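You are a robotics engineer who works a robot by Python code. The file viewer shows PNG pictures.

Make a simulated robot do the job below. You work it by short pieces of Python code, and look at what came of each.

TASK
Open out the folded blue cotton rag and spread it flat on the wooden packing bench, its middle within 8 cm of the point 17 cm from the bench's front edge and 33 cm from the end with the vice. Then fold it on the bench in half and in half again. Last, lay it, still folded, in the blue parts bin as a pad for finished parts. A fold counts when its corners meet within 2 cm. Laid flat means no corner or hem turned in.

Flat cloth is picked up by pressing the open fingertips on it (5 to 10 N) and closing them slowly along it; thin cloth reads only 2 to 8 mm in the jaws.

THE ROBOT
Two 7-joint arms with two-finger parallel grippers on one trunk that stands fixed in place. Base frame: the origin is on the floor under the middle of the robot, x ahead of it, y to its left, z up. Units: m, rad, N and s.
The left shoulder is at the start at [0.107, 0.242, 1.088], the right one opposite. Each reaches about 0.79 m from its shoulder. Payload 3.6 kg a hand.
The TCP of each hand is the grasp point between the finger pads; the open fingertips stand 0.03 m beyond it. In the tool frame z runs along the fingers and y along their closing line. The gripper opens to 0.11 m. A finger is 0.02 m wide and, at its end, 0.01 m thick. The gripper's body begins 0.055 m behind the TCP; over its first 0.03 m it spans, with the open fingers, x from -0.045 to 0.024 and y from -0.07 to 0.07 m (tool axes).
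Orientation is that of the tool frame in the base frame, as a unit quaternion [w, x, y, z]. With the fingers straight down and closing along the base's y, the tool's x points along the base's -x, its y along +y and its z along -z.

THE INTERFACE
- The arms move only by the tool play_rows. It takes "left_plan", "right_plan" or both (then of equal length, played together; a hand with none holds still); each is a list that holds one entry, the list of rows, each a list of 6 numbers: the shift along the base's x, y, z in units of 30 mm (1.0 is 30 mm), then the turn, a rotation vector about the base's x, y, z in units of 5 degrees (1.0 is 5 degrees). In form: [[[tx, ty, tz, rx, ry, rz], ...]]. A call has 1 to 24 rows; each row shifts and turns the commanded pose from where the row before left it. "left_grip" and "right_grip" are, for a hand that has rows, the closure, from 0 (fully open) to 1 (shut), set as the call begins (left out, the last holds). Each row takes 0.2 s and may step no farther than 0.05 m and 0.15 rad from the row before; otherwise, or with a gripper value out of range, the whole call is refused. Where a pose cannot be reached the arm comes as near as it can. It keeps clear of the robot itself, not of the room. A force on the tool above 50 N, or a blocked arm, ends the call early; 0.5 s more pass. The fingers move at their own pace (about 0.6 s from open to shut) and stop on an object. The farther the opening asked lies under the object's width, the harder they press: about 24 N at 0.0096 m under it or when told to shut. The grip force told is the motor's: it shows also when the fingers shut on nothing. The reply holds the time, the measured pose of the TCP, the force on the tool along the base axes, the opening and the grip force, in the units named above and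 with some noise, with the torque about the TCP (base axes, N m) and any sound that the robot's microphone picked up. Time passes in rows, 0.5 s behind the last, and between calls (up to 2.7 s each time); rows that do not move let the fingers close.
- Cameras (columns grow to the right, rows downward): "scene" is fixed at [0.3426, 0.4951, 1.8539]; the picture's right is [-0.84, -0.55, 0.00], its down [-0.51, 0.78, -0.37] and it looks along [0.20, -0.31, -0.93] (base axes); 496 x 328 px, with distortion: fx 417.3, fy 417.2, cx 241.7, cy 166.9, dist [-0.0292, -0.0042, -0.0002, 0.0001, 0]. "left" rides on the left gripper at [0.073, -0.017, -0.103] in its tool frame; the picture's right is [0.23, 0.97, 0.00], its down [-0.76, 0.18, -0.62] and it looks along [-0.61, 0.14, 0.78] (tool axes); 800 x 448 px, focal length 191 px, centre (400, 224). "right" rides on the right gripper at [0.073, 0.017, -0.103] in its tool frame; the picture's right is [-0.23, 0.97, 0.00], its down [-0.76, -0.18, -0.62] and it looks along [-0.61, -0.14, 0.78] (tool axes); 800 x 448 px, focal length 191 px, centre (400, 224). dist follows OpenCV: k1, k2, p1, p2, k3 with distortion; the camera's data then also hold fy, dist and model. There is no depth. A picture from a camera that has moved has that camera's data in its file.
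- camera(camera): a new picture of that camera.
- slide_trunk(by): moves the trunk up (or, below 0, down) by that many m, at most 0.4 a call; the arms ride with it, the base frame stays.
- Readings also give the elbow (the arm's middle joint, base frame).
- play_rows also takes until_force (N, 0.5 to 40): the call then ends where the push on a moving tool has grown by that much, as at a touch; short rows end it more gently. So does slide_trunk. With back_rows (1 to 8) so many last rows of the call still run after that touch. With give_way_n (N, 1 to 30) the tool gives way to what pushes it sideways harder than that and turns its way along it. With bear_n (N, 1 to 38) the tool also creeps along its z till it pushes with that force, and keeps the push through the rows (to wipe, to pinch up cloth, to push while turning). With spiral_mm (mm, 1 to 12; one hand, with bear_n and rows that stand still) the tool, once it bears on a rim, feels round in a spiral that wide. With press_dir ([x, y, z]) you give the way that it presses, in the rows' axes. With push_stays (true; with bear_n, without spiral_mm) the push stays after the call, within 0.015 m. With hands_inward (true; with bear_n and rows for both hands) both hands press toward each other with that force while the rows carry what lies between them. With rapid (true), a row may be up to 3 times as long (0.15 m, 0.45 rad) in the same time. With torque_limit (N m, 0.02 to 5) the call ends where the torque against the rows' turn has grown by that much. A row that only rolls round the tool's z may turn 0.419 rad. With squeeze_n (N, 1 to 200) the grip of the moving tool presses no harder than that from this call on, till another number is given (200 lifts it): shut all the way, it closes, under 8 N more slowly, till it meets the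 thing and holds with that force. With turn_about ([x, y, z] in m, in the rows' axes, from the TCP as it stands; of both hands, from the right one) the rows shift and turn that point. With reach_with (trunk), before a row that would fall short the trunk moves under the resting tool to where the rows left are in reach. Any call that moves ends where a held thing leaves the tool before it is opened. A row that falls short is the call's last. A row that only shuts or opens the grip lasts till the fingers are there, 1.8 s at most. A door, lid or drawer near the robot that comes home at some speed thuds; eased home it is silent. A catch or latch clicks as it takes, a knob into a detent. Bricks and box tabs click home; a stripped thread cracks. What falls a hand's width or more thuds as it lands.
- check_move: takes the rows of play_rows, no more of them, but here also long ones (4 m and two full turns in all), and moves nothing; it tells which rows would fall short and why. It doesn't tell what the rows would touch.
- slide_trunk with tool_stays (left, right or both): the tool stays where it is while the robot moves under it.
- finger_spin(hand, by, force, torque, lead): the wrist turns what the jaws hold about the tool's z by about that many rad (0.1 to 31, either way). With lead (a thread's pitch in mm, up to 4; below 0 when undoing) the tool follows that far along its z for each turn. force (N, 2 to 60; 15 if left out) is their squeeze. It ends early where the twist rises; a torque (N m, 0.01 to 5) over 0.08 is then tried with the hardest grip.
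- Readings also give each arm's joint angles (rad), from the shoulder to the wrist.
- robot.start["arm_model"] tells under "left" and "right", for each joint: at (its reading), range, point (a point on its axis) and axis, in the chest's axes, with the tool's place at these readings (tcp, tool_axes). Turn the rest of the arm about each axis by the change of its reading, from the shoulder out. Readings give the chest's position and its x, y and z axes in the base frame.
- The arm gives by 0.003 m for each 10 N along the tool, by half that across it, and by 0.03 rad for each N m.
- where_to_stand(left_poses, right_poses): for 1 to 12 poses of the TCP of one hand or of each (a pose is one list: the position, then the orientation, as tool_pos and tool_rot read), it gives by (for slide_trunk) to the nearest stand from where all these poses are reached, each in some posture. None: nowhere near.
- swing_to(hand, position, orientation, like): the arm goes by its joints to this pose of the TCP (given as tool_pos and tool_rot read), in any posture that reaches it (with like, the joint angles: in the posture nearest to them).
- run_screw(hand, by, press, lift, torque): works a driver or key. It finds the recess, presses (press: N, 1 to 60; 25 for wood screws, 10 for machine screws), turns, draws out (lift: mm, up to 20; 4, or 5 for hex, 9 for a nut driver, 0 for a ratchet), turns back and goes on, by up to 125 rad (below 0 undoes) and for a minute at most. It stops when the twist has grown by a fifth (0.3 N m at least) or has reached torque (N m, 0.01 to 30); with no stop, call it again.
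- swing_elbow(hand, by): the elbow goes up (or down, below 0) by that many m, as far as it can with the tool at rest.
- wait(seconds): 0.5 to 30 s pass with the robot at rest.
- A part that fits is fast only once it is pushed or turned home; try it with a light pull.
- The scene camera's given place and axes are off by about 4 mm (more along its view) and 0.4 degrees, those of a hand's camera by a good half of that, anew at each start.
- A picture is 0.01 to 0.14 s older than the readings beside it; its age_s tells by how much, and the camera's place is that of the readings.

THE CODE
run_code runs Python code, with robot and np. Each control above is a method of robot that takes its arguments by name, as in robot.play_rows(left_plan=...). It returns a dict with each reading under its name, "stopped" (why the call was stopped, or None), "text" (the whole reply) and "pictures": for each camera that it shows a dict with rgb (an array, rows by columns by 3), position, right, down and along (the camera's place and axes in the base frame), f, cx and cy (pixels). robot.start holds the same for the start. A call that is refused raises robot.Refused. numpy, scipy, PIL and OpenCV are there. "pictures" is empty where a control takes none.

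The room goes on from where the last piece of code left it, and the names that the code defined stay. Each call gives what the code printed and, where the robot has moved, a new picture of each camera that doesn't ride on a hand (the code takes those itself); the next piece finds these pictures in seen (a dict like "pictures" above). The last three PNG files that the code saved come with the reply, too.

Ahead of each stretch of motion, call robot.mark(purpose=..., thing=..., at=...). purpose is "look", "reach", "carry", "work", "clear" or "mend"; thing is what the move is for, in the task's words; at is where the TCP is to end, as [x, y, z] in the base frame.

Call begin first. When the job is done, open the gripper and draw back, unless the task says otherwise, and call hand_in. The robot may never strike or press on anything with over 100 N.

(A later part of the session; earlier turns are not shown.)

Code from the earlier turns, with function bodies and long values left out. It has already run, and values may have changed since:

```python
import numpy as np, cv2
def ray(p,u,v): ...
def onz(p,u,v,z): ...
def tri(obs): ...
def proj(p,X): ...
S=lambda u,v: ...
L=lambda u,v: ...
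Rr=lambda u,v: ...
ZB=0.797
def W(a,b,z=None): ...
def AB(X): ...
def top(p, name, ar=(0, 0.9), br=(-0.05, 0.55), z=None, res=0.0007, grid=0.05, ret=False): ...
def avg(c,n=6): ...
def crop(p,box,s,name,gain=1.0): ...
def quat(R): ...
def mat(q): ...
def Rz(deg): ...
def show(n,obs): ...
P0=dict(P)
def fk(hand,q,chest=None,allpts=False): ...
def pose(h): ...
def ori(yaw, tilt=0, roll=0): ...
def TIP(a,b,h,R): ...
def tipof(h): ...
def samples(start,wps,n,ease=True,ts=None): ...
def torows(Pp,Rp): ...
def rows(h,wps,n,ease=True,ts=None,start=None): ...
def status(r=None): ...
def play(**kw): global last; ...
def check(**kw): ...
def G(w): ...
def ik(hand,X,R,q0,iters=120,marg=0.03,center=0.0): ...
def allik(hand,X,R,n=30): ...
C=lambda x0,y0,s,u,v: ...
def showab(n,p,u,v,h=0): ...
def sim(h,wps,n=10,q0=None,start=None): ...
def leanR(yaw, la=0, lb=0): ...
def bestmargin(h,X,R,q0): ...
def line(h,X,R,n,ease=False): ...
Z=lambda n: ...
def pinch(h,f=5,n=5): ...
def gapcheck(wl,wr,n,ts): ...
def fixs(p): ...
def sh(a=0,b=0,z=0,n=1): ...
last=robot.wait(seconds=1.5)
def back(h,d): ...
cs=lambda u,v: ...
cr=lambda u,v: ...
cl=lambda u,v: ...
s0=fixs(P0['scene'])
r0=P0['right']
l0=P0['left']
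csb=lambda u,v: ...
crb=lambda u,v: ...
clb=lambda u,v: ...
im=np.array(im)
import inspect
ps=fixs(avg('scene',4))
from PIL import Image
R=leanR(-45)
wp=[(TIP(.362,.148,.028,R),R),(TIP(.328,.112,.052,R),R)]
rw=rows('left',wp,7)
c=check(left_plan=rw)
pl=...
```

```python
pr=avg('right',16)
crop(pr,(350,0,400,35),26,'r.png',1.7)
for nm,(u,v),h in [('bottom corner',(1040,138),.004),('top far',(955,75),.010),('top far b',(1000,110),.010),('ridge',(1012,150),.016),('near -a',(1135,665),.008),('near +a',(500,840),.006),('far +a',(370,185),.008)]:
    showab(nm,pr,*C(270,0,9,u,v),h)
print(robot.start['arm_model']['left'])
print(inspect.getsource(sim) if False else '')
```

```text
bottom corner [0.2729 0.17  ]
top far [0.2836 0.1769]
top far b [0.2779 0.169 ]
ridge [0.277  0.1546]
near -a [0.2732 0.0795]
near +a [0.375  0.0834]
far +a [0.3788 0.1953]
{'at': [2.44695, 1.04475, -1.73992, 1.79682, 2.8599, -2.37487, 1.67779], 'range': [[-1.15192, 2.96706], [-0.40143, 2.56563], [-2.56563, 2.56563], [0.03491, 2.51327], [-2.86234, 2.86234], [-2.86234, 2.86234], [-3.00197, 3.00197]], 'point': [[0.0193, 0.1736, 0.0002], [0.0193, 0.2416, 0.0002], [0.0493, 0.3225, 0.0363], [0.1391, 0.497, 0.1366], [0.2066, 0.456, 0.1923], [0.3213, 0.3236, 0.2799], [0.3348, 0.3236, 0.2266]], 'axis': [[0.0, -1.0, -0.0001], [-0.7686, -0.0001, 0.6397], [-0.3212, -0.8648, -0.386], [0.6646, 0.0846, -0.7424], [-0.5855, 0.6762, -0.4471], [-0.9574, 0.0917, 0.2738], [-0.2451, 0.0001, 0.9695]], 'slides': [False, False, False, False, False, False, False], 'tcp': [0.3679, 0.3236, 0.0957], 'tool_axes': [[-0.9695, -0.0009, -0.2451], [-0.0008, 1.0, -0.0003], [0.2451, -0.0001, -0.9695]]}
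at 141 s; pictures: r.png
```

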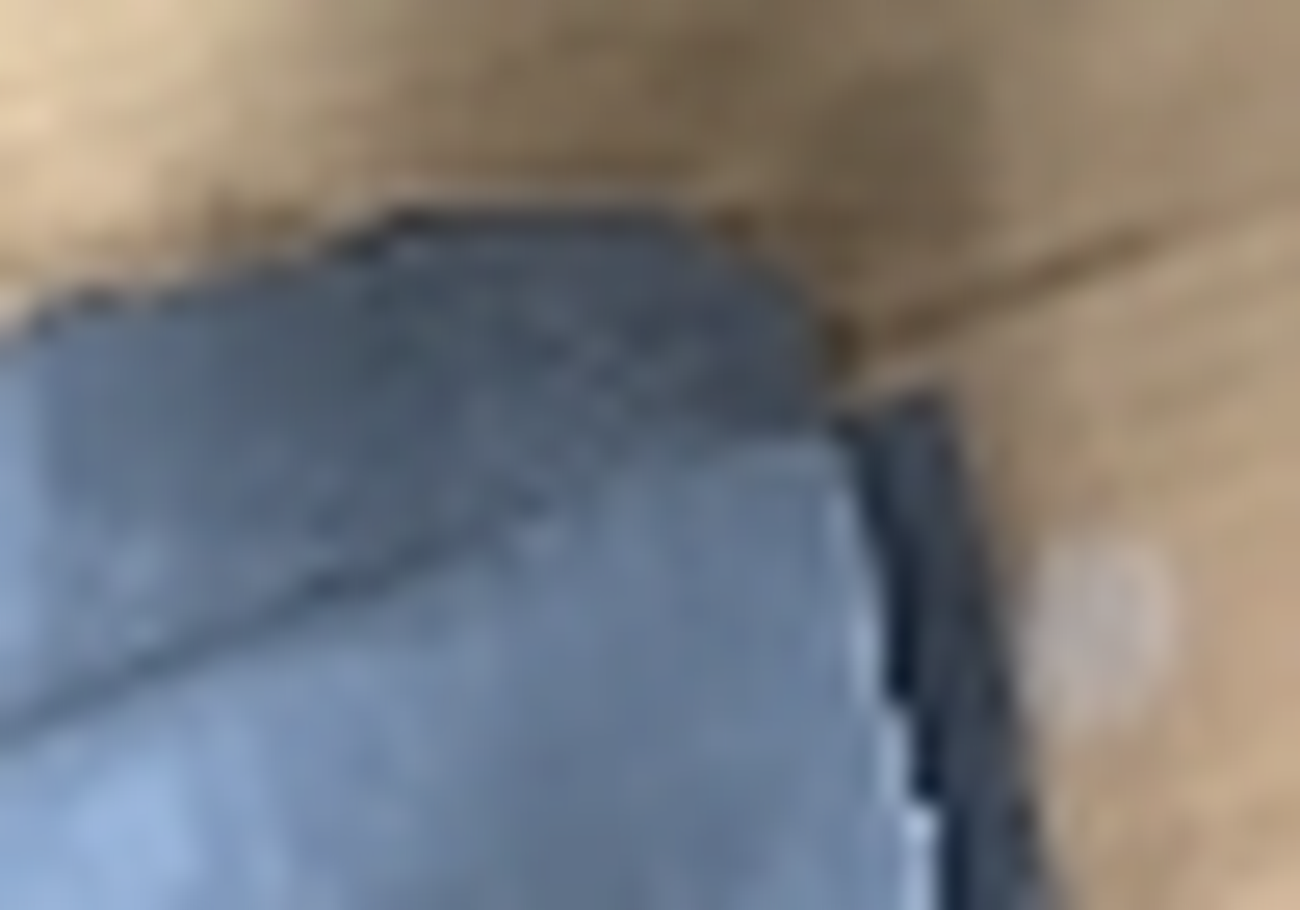

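```python
print([k for k in last.keys()])
print(last['left'] .keys() if 'left' in last else '')
import dis
print(sim.__doc__, ik.__doc__)
q0=np.array([2.545, 0.229, -1.663, 1.281, 2.705, -2.105, 0.988])
for yaw in (-45,):
  for la in (0,-10,-20):
    for lb in (45,60,75,90):
        R=leanR(yaw,la,lb)
        X=TIP(.325,-.005,.006,R)
        try:
            r=bestmargin('left',X,R,q0)
        except Exception as e: r=e
        print(yaw,la,lb,np.round(R[:,2],2),r)
```

```text
['stopped', 'text', 'clock', 'left_tool_pos', 'left_tool_rot', 'left_ft_force', 'left_mean force', 'left_torque', 'left_width', 'left_finger_force', 'left_joint angles', 'left_elbow', 'right_tool_pos', 'right_tool_rot', 'right_ft_force', 'right_mean force', 'right_torque', 'right_width', 'right_finger_force', 'right_joint angles', 'right_elbow', "left joints allow a turn about the tool's z of", 'trunk travel left (down, up)', 'chest position', 'chest axes', 'pictures']

None None
-45 0 45 [ 0.5   0.5  -0.71] (0.15, array([ 2.61076245, -0.25143   , -1.77245205,  1.55739105,  2.54824025,
       -2.44204483,  1.82367871]))
-45 0 60 [ 0.61  0.61 -0.5 ] (0.03, array([ 2.57858875, -0.37143   , -1.83993038,  1.53876417,  2.74153129,
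       -2.8273791 ,  2.19454073]))
-45 0 75 [ 0.68  0.68 -0.26] (np.float64(-0.032), array([ 2.63791211, -0.40143   , -1.96875358,  1.63508077,  2.72546552,
       -2.86234   ,  2.28105147]))
-45 0 90 [ 0.71  0.71 -0.  ] (np.float64(-0.09), array([ 2.79924909, -0.40143   , -2.03980359,  1.8000669 ,  2.86234   ,
       -2.86234   ,  2.39033454]))
-45 -10 45 [ 0.61  0.39 -0.69] (0.2, array([ 2.71119726, -0.20143   , -1.81746472,  1.72729724,  2.32747413,
       -2.15439354,  1.76552741]))
-45 -10 60 [ 0.71  0.51 -0.49] (0.06, array([ 2.68711712, -0.34143   , -1.88102495,  1.6950357 ,  2.41917266,
       -2.44774408,  2.02100359]))
-45 -10 75 [ 0.77  0.59 -0.25] (np.float64(-0.018), array([ 2.62827256, -0.40143   , -1.95464045,  1.70879825,  2.63363031,
       -2.86234   ,  2.3979432 ]))
-45 -10 90 [0.78 0.62 0.01] (np.float64(-0.063), array([ 2.6766269 , -0.40143   , -2.07983703,  1.78715428,  2.55583548,
       -2.86234   ,  2.40933752]))
-45 -20 45 [ 0.71  0.27 -0.65] (0.2, array([ 2.76706   , -0.15742059, -1.84259923,  1.88376016,  2.13691126,
       -1.99240213,  1.82589765]))
-45 -20 60 [ 0.8   0.4  -0.45] (0.1, array([ 2.7080905 , -0.30143   , -1.88335235,  1.83772809,  2.24946075,
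       -2.35787409,  2.10047313]))
-45 -20 75 [ 0.85  0.49 -0.21] (np.float64(-0.008), array([ 2.62458095, -0.40143   , -1.95977157,  1.79438126,  2.5391931 ,
       -2.86234   ,  2.52498935]))
-45 -20 90 [0.84 0.54 0.04] (np.float64(-0.055), array([ 2.67348671, -0.40143   , -2.08747338,  1.84909507,  2.46689322,
       -2.86234   ,  2.52059237]))
at 141 s; pictures: none, as the robot has not moved
```

```python
print(P0.keys())
for k in ('left','right'):
    p=P0[k]; print(k,AB(np.array(p['position'])), np.round(p['along'],2))
    Image.fromarray(np.clip(p['rgb'],0,255).astype(np.uint8)).resize((1600,896),Image.BICUBIC).save(k+'.png')
ps=fixs(avg('scene',8))
print(AB(np.array(ps['position'])))
for h in (0,.2,.25,.3,.35,.4,.45,.5):
    print(h,end=' '); showab('corner',ps,238/3,763/3,h); showab('   edge end',ps,0.5,812/3,h); showab('   far',ps,205/3,190/3,h)
showab('bench back',ps,197/3,960/3,0);showab('bench back',ps,197/3,187/3,0)
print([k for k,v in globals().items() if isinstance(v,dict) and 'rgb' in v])
```

```text
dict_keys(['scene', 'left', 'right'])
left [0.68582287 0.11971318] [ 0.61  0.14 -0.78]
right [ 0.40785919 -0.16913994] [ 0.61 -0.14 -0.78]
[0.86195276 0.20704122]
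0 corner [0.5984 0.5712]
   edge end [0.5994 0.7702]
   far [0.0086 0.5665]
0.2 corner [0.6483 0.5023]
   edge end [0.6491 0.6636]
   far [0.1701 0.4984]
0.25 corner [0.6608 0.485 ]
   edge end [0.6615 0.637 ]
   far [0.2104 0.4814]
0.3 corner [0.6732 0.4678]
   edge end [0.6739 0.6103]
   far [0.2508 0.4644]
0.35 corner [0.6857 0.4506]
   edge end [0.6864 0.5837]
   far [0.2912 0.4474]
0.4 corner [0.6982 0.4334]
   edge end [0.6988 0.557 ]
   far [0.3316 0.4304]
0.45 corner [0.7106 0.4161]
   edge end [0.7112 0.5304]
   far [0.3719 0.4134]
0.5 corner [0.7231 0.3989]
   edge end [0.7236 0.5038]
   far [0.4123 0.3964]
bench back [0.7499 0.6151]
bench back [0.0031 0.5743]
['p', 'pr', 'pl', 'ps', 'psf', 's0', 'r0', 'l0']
at 141 s; pictures: left.png, right.png
```

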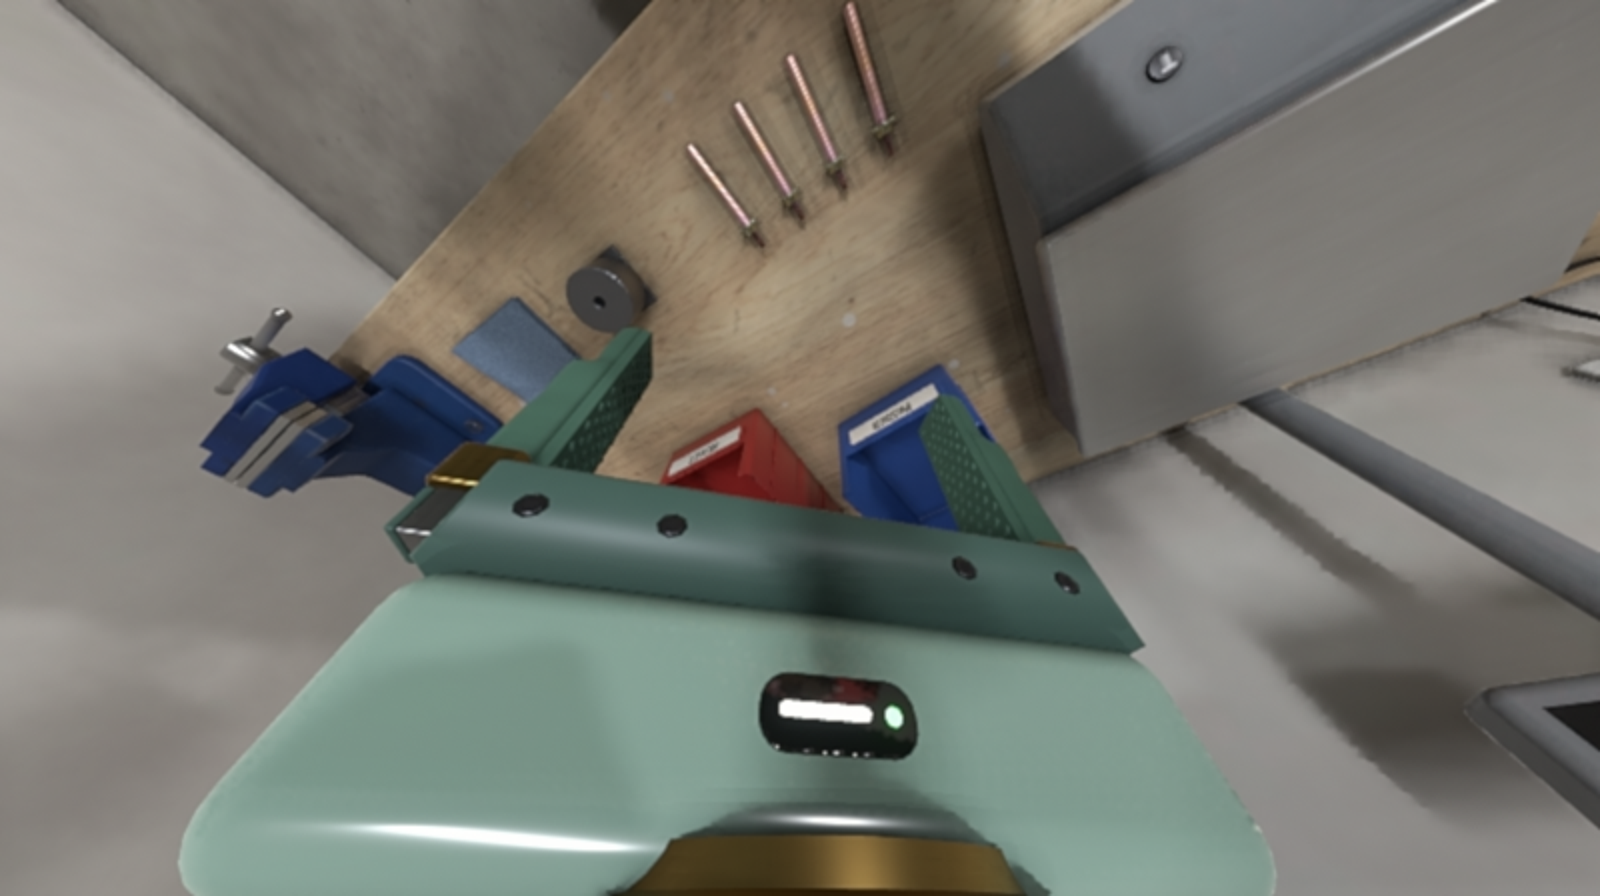

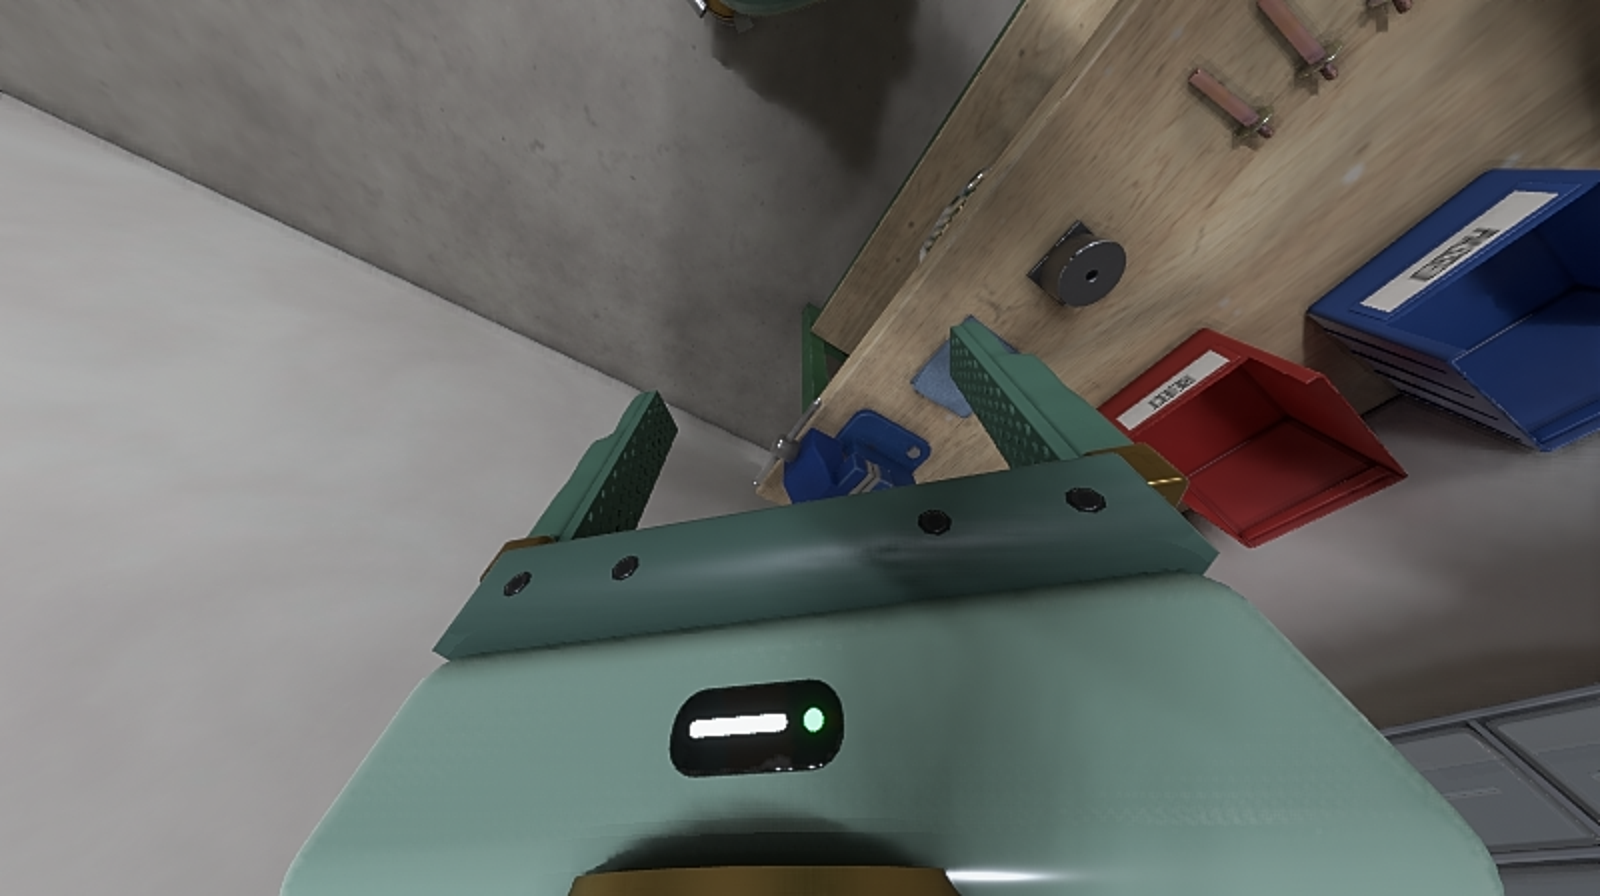

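```python
p=P0['right']
print(p['position'][2]-ZB)
def ray(p,u,v):
    d=np.array(p['along'])+np.array(p['right'])*(u-p['cx'])/p['f']+np.array(p['down'])*(v-p['cy'])/p['f']
    return np.array(p['position']),d/np.linalg.norm(d)
for (u,v) in [(1385,729),(1598,686)]:
    o,d=ray(p,u/2,v/2)
    for t in (.5,.6,.65,.7,.75,.8):
        X=o+t*d; print(t,np.round(AB(X),3),round(X[2]-ZB,3))
crop(ps,(35,205,175,325),9,'s.png',1.8)
crop(P0['right'],(640,70,800,240),7,'r.png',1.8)
crop(P0['left'],(405,170,525,275),10,'l.png',1.8)
```

```text
0.4305
0.5 [0.355 0.321] 0.348
0.6 [0.345 0.419] 0.331
0.65 [0.34  0.468] 0.323
0.7 [0.335 0.517] 0.315
0.75 [0.329 0.566] 0.307
0.8 [0.324 0.615] 0.298
0.5 [0.442 0.323] 0.348
0.6 [0.449 0.421] 0.331
0.65 [0.452 0.47 ] 0.323
0.7 [0.455 0.52 ] 0.315
0.75 [0.459 0.569] 0.307
0.8 [0.462 0.618] 0.298
at 141 s; pictures: s.png, r.png, l.png
```

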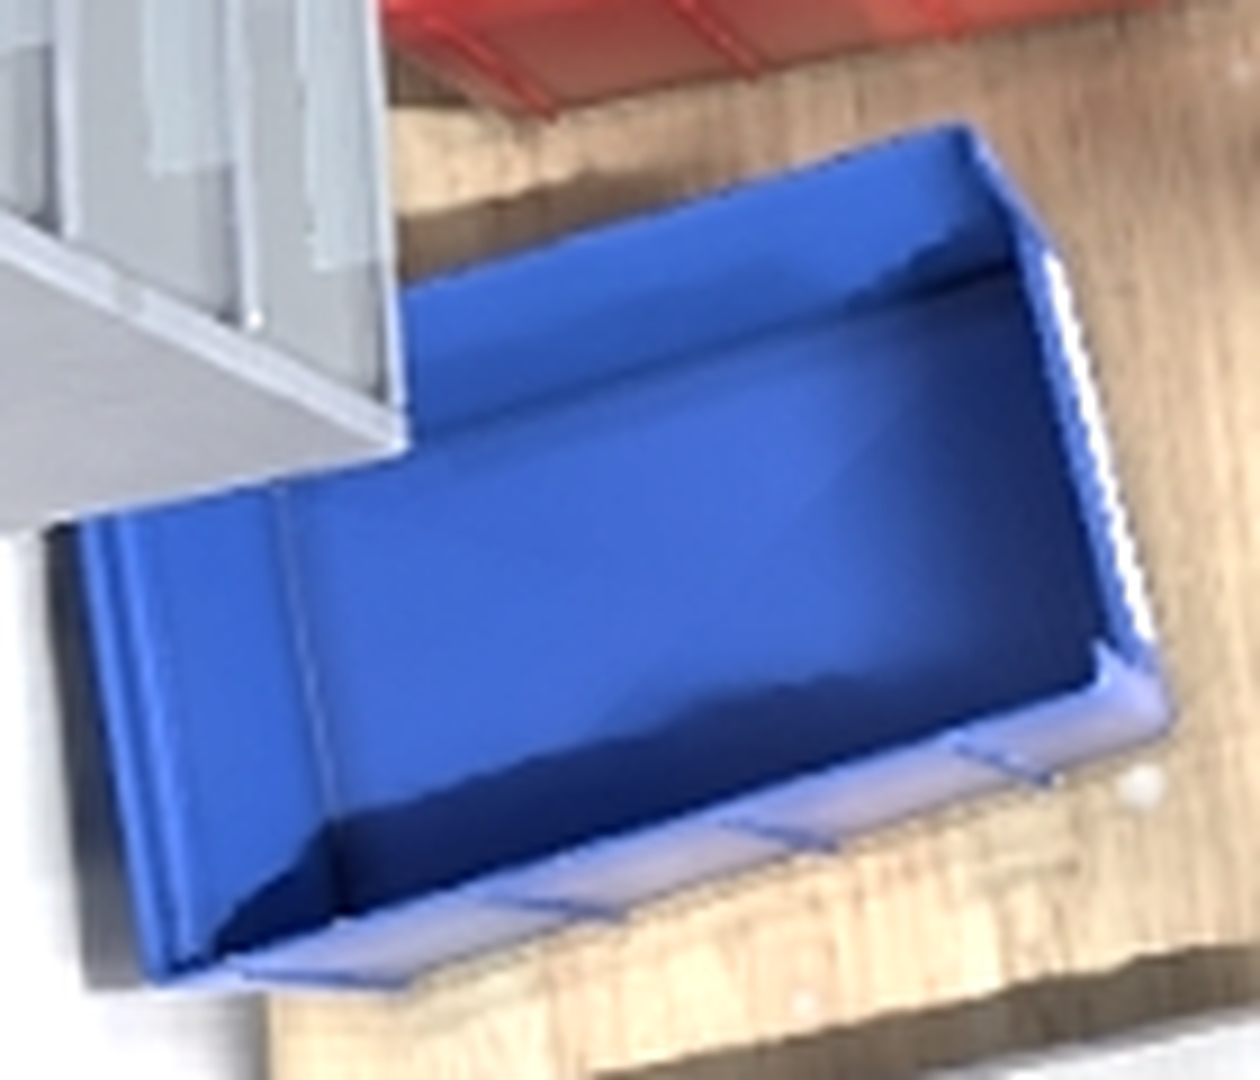

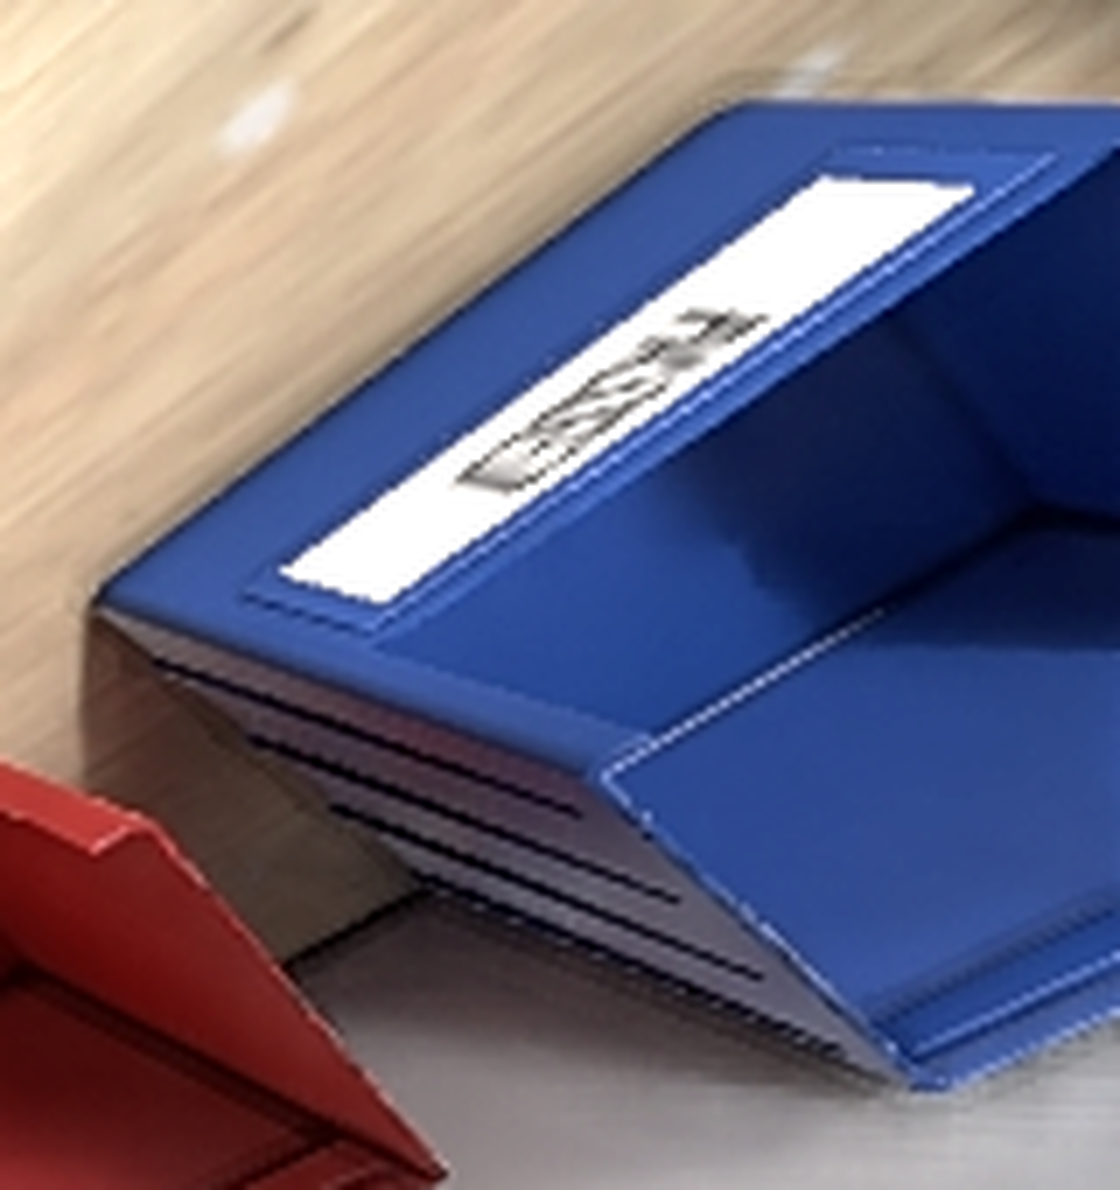

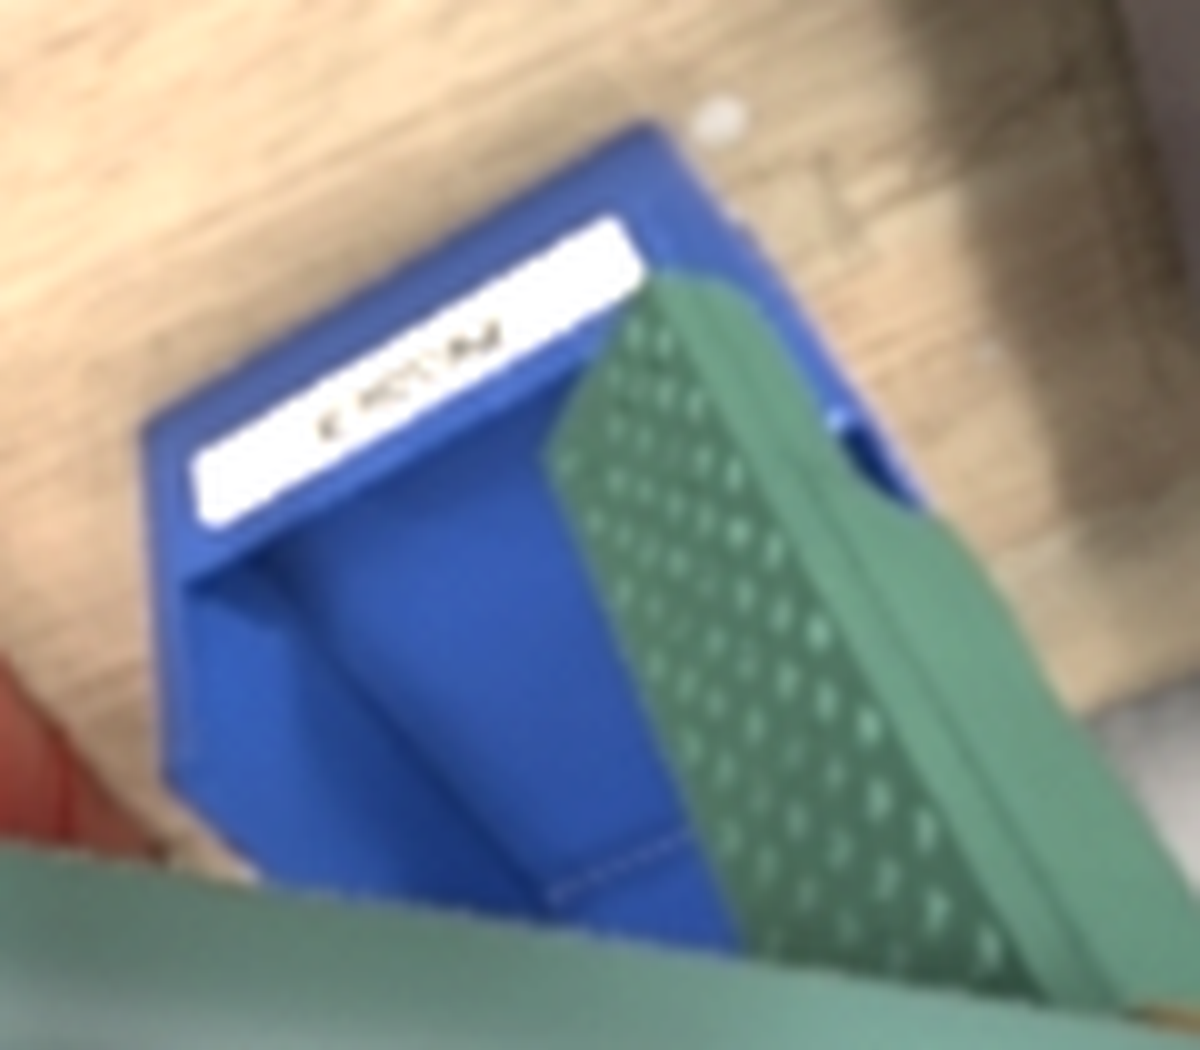

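```python
import dis
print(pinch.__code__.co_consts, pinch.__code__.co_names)
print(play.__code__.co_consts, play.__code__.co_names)
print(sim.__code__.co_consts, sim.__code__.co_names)
q0=np.array(last['left_joint angles'])
for (a,b,h,la,lb) in [(.50,.20,.13,0,10),(.62,.33,.16,0,20),(.655,.46,.13,3,20),(.657,.46,.06,6,12),(.657,.45,.01,6,0),(.658,.47,.01,6,0),(.657,.45,.01,10,0)]:
    R=leanR(-39.6,la,lb); X=TIP(a,b,h,R)
    m,q=bestmargin('left',X,R,q0); print((a,b,h,la,lb),round(float(m),2),np.round(q,2))
```

```text
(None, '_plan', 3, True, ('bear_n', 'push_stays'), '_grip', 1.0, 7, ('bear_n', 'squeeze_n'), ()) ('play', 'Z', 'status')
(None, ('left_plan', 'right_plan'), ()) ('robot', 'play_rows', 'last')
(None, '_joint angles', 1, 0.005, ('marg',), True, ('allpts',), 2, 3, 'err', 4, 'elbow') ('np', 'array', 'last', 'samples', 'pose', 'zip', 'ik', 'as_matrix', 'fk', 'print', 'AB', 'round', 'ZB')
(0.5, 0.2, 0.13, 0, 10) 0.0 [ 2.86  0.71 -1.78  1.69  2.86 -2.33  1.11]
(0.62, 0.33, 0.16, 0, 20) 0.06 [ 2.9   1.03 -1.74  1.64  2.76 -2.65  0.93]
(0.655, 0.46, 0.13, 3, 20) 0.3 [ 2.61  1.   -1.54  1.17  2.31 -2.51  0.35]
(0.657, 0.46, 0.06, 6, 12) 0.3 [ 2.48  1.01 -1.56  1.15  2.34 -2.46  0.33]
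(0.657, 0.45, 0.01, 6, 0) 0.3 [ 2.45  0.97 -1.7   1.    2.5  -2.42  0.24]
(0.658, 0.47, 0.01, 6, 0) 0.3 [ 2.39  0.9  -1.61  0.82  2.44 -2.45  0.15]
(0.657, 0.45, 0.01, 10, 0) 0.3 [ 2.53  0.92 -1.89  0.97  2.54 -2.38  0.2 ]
at 141 s; pictures: none, as the robot has not moved
```

```python
R=leanR(-45)
T=TIP(.327,.115,.010,R)
robot.mark(purpose='reach',thing='blue cotton rag, folded twice',at=[float(x) for x in T])
play(left_plan=rows('left',[(T,R)],5),left_grip=G(.051))
status()
play(left_plan=Z(4),bear_n=9,push_stays=True)
status()
pl=avg('left',6); pr=avg('right',6)
crop(pl,(280,140,490,280),6,'l.png',1.6)
crop(pr,(270,0,420,100),9,'r.png',1.6)
```

```text
left tip [0.3257 0.1169 0.0105] F [0.3, -0.4, 0.5] w 0.0512 gf 0.0 q [2.463, 0.248, -1.67, 1.328, 2.601, -2.033, 0.974]
right tip [ 0.2835 -0.098   0.0989] F [-0.6, -0.1, -0.2] w 0.012 gf 0.0 q [2.236, 0.988, -0.974, 2.368, -1.974, 1.71, 0.161]
clock 142.6 stopped None [] chest [0.1815, -0.0003, 0.8971]
left tip [0.327  0.1158 0.0054] F [-1.9, 0.3, 9.5] w 0.0512 gf 0.0 q [2.454, 0.251, -1.67, 1.337, 2.585, -2.023, 0.974]
right tip [ 0.285  -0.0991  0.0994] F [0.1, 0.2, 0.2] w 0.012 gf 0.0 q [2.234, 0.988, -0.976, 2.368, -1.976, 1.709, 0.161]
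clock 143.6 stopped None [] chest [0.1815, 0.0011, 0.8967]
at 144 s; pictures: scene, l.png, r.png
```

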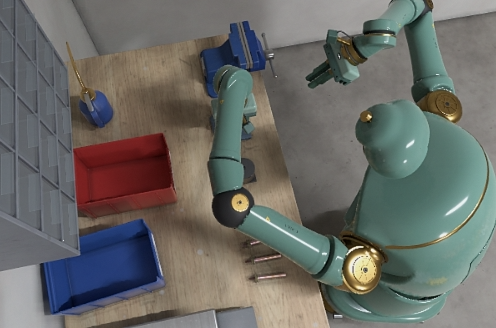

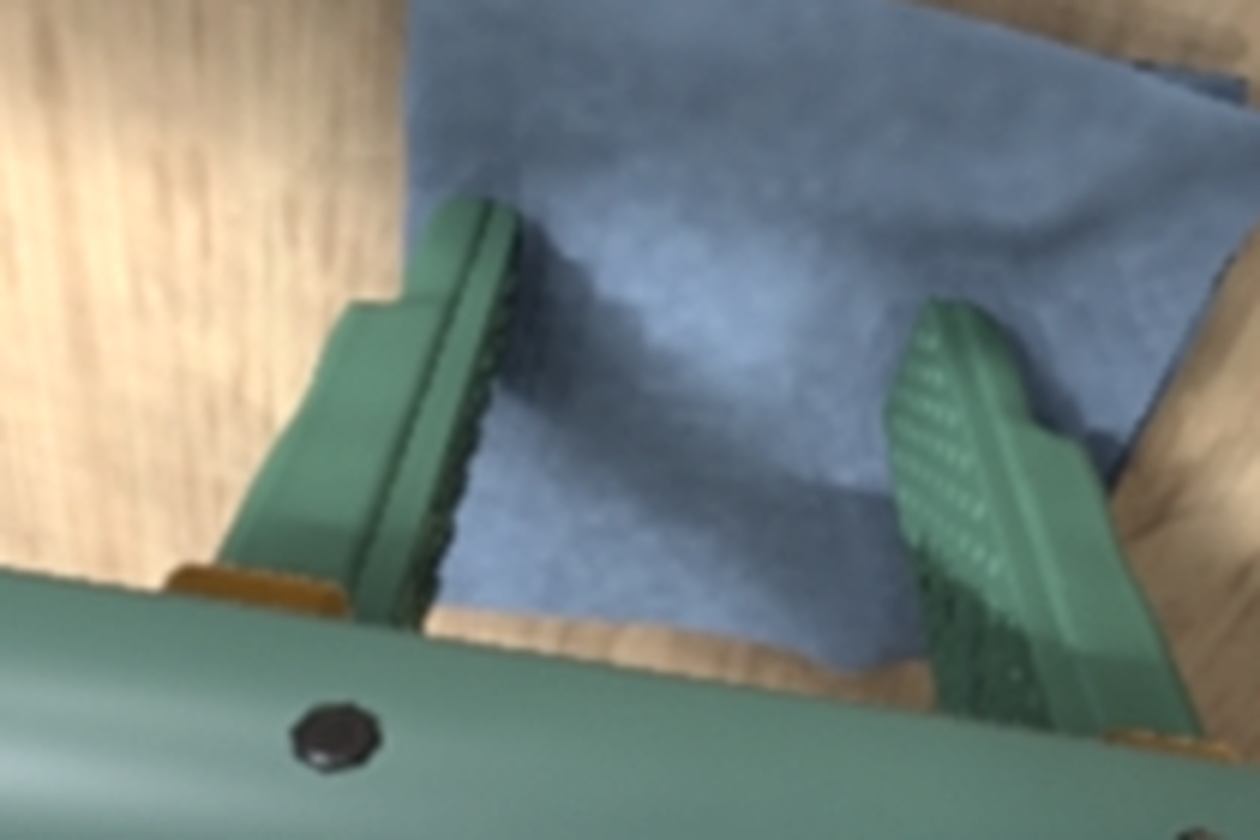

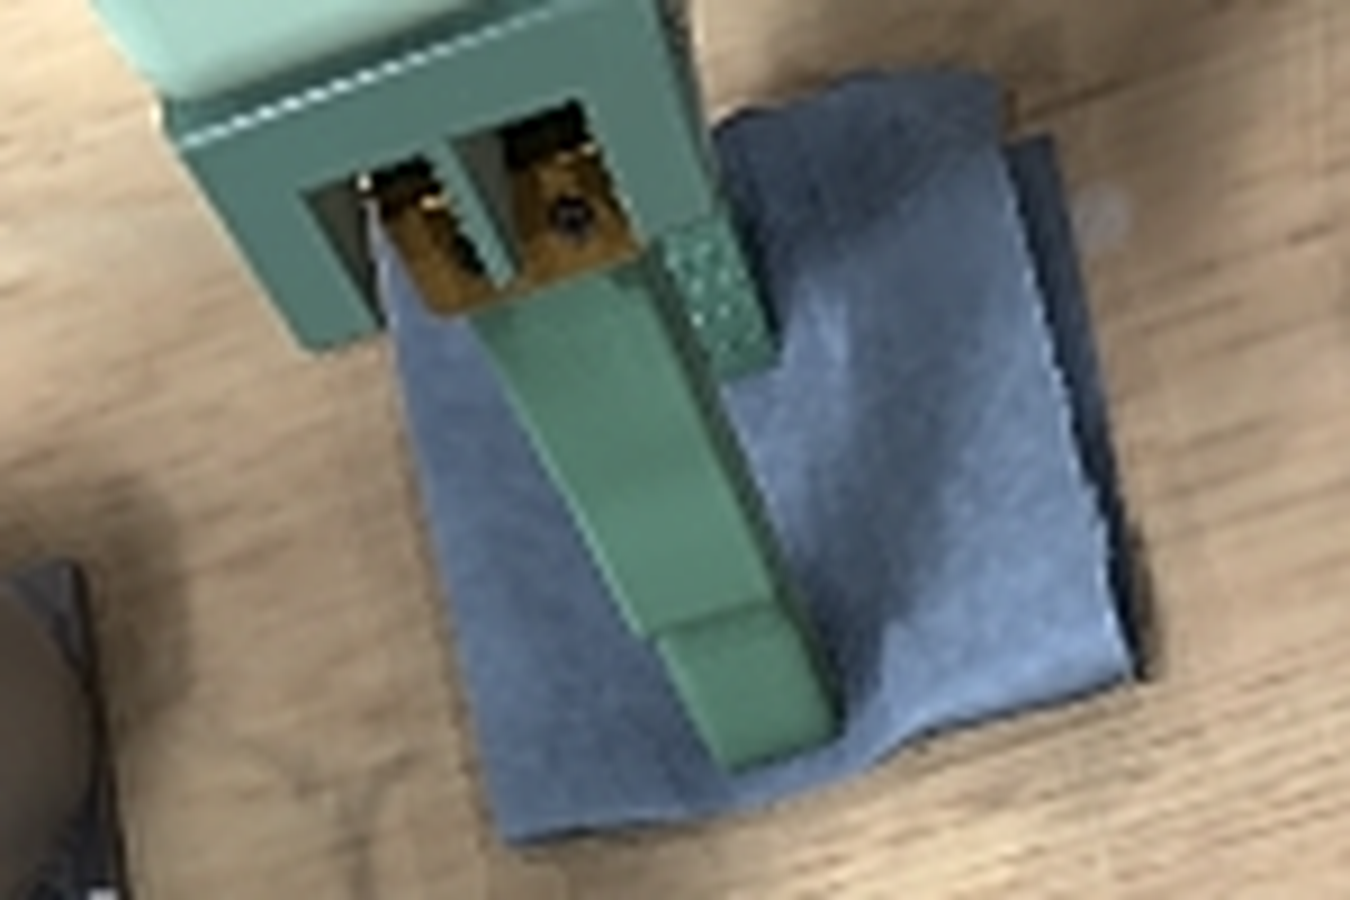

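```python
play(left_plan=Z(5),left_grip=1.0,bear_n=9,squeeze_n=7)
status()
pl=avg('left',6); pr=avg('right',6)
crop(pl,(270,110,510,270),6,'l.png',1.6)
crop(pr,(270,0,420,100),9,'r.png',1.6)
```

```text
left tip [0.3276 0.1172 0.0065] F [1.0, 0.5, 8.4] w 0.0105 gf 4.2 q [2.456, 0.253, -1.669, 1.34, 2.58, -2.021, 0.972]
right tip [ 0.285  -0.099   0.0994] F [0.1, 0.5, -0.8] w 0.012 gf 0.0 q [2.236, 0.988, -0.974, 2.368, -1.974, 1.71, 0.161]
clock 147.6 stopped None [] chest [0.1818, 0.0012, 0.8965]
at 148 s; pictures: scene, l.png, r.png
```

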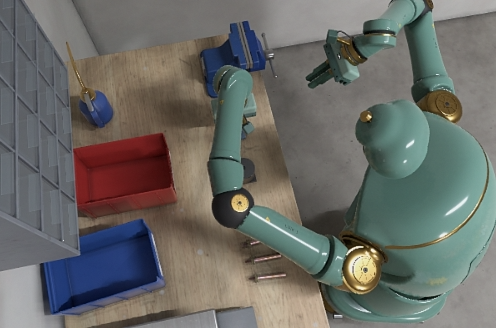

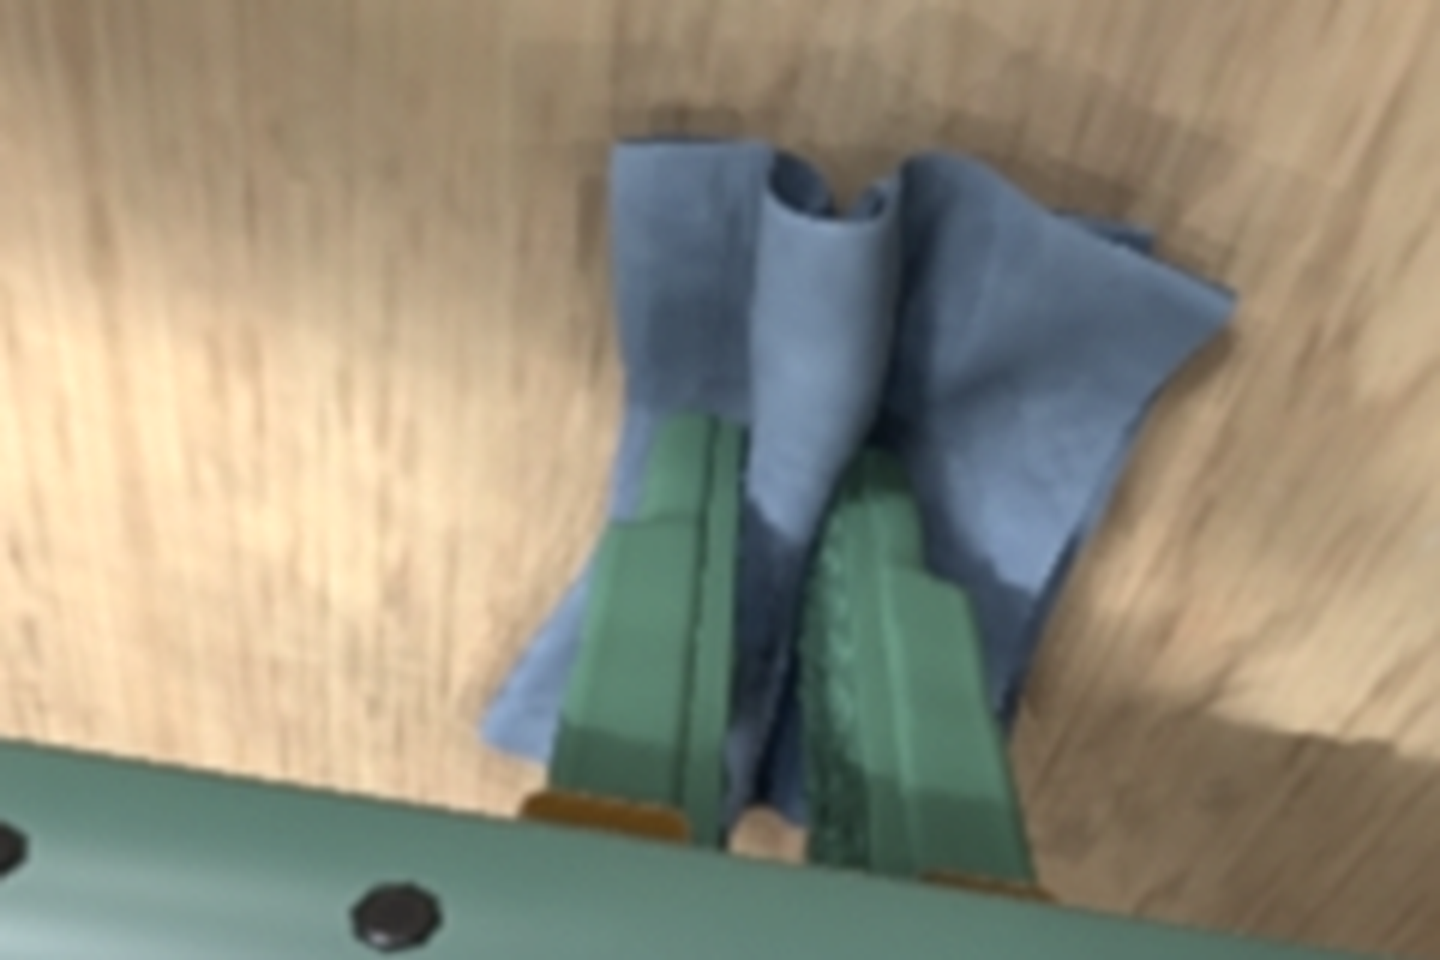

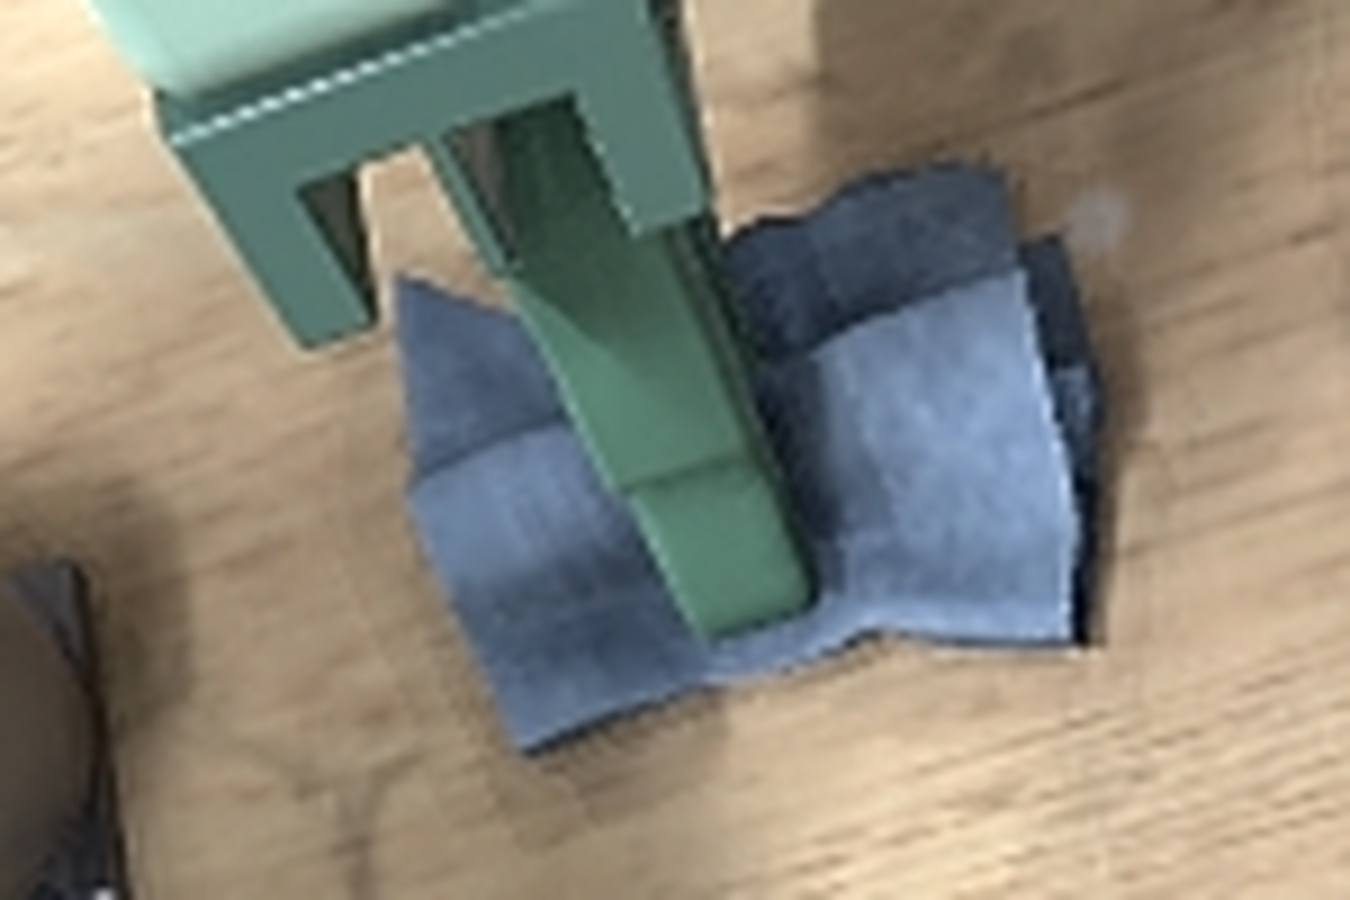

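```python
def WP(l): 
    out=[]
    for (a,b,h,yaw,la,lb) in l:
        R=leanR(yaw,la,lb); out.append((TIP(a,b,h,R),R))
    return out
pathA=WP([(.329,.120,.04,-45,0,0),(.375,.165,.085,-44,-8,5),(.50,.225,.11,-42,-12,10),(.61,.30,.145,-40,-10,15),(.648,.375,.165,-39.6,-3,18)])
rw=rows('left',pathA,20)
print(np.abs(np.array(rw)).max(0))
c=check(left_plan=rw); print(c['text'][:900])
sim('left',pathA,12)
```

```text
[0.4415 0.985  0.5482 0.3441 0.5212 0.1187]
check: every row is in reach
every row is in reach
[0.328 0.119] 0.063 [ 2.5   0.24 -1.67  1.29  2.65 -2.07  0.97] err 0.0 elbow [0.61 0.17] 0.21
[0.337 0.127] 0.086 [ 2.55  0.28 -1.65  1.32  2.65 -2.08  0.98] err 0.0 elbow [0.62 0.17] 0.22
[0.362 0.149] 0.107 [ 2.59  0.4  -1.63  1.43  2.61 -2.07  0.97] err 0.0 elbow [0.66 0.19] 0.23
[0.395 0.173] 0.12 [ 2.62  0.53 -1.61  1.54  2.58 -2.07  0.97] err 0.0 elbow [0.7 0.2] 0.23
[0.44  0.191] 0.128 [ 2.66  0.68 -1.61  1.68  2.58 -2.08  0.97] err 0.0001 elbow [0.75 0.21] 0.23
[0.489 0.211] 0.135 [ 2.7   0.84 -1.61  1.79  2.59 -2.12  0.97] err 0.0001 elbow [0.8  0.22] 0.22
[0.534 0.236] 0.146 [ 2.76  0.97 -1.62  1.83  2.63 -2.2   0.94] err 0.0 elbow [0.84 0.22] 0.21
[0.576 0.261] 0.16 [ 2.82  1.06 -1.64  1.82  2.68 -2.31  0.91] err 0.0 elbow [0.87 0.21] 0.21
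[0.611 0.288] 0.172 [ 2.87  1.13 -1.66  1.77  2.71 -2.41  0.87] err 0.0 elbow [0.89 0.21] 0.2
[0.633 0.316] 0.181 [ 2.89  1.13 -1.69  1.68  2.73 -2.52  0.83] err 0.0 elbow [0.89 0.21] 0.2
[0.644 0.344] 0.189 [ 2.89  1.11 -1.7   1.57  2.71 -2.58  0.77] err 0.0 elbow [0.88 0.21] 0.2
[0.65  0.366] 0.193 [ 2.87  1.08 -1.7   1.47  2.68 -2.62  0.71] err 0.0 elbow [0.87 0.21] 0.21
at 148 s; pictures: scene
```

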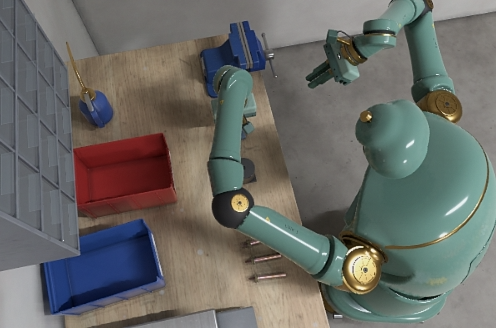

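```python
robot.mark(purpose='carry',thing='blue cotton rag, folded twice, to the blue parts bin',at=[float(x) for x in TIP(.657,.46,.01,leanR(-39.6,6,0))])
p1=WP([(.328,.118,.035,-45,0,0),(.345,.138,.075,-44.5,-3,2)])
play(left_plan=rows('left',p1,7),left_grip=1.0,squeeze_n=10)
status()
pl=avg('left',6); pr=avg('right',6)
crop(pl,(270,110,510,270),6,'l.png',1.6)
crop(pr,(230,0,420,120),7,'r.png',1.6)
```

```text
left tip [0.3457 0.1386 0.0723] F [-0.2, -0.3, -0.2] w 0.0066 gf 9.3 q [2.58, 0.312, -1.653, 1.326, 2.683, -2.112, 0.976]
right tip [ 0.2841 -0.0991  0.0992] F [-0.9, -0.3, 0.4] w 0.012 gf 0.0 q [2.236, 0.988, -0.974, 2.368, -1.974, 1.71, 0.161]
clock 149.6 stopped None [] chest [0.182, -0.0005, 0.8978]
at 150 s; pictures: scene, l.png, r.png
```

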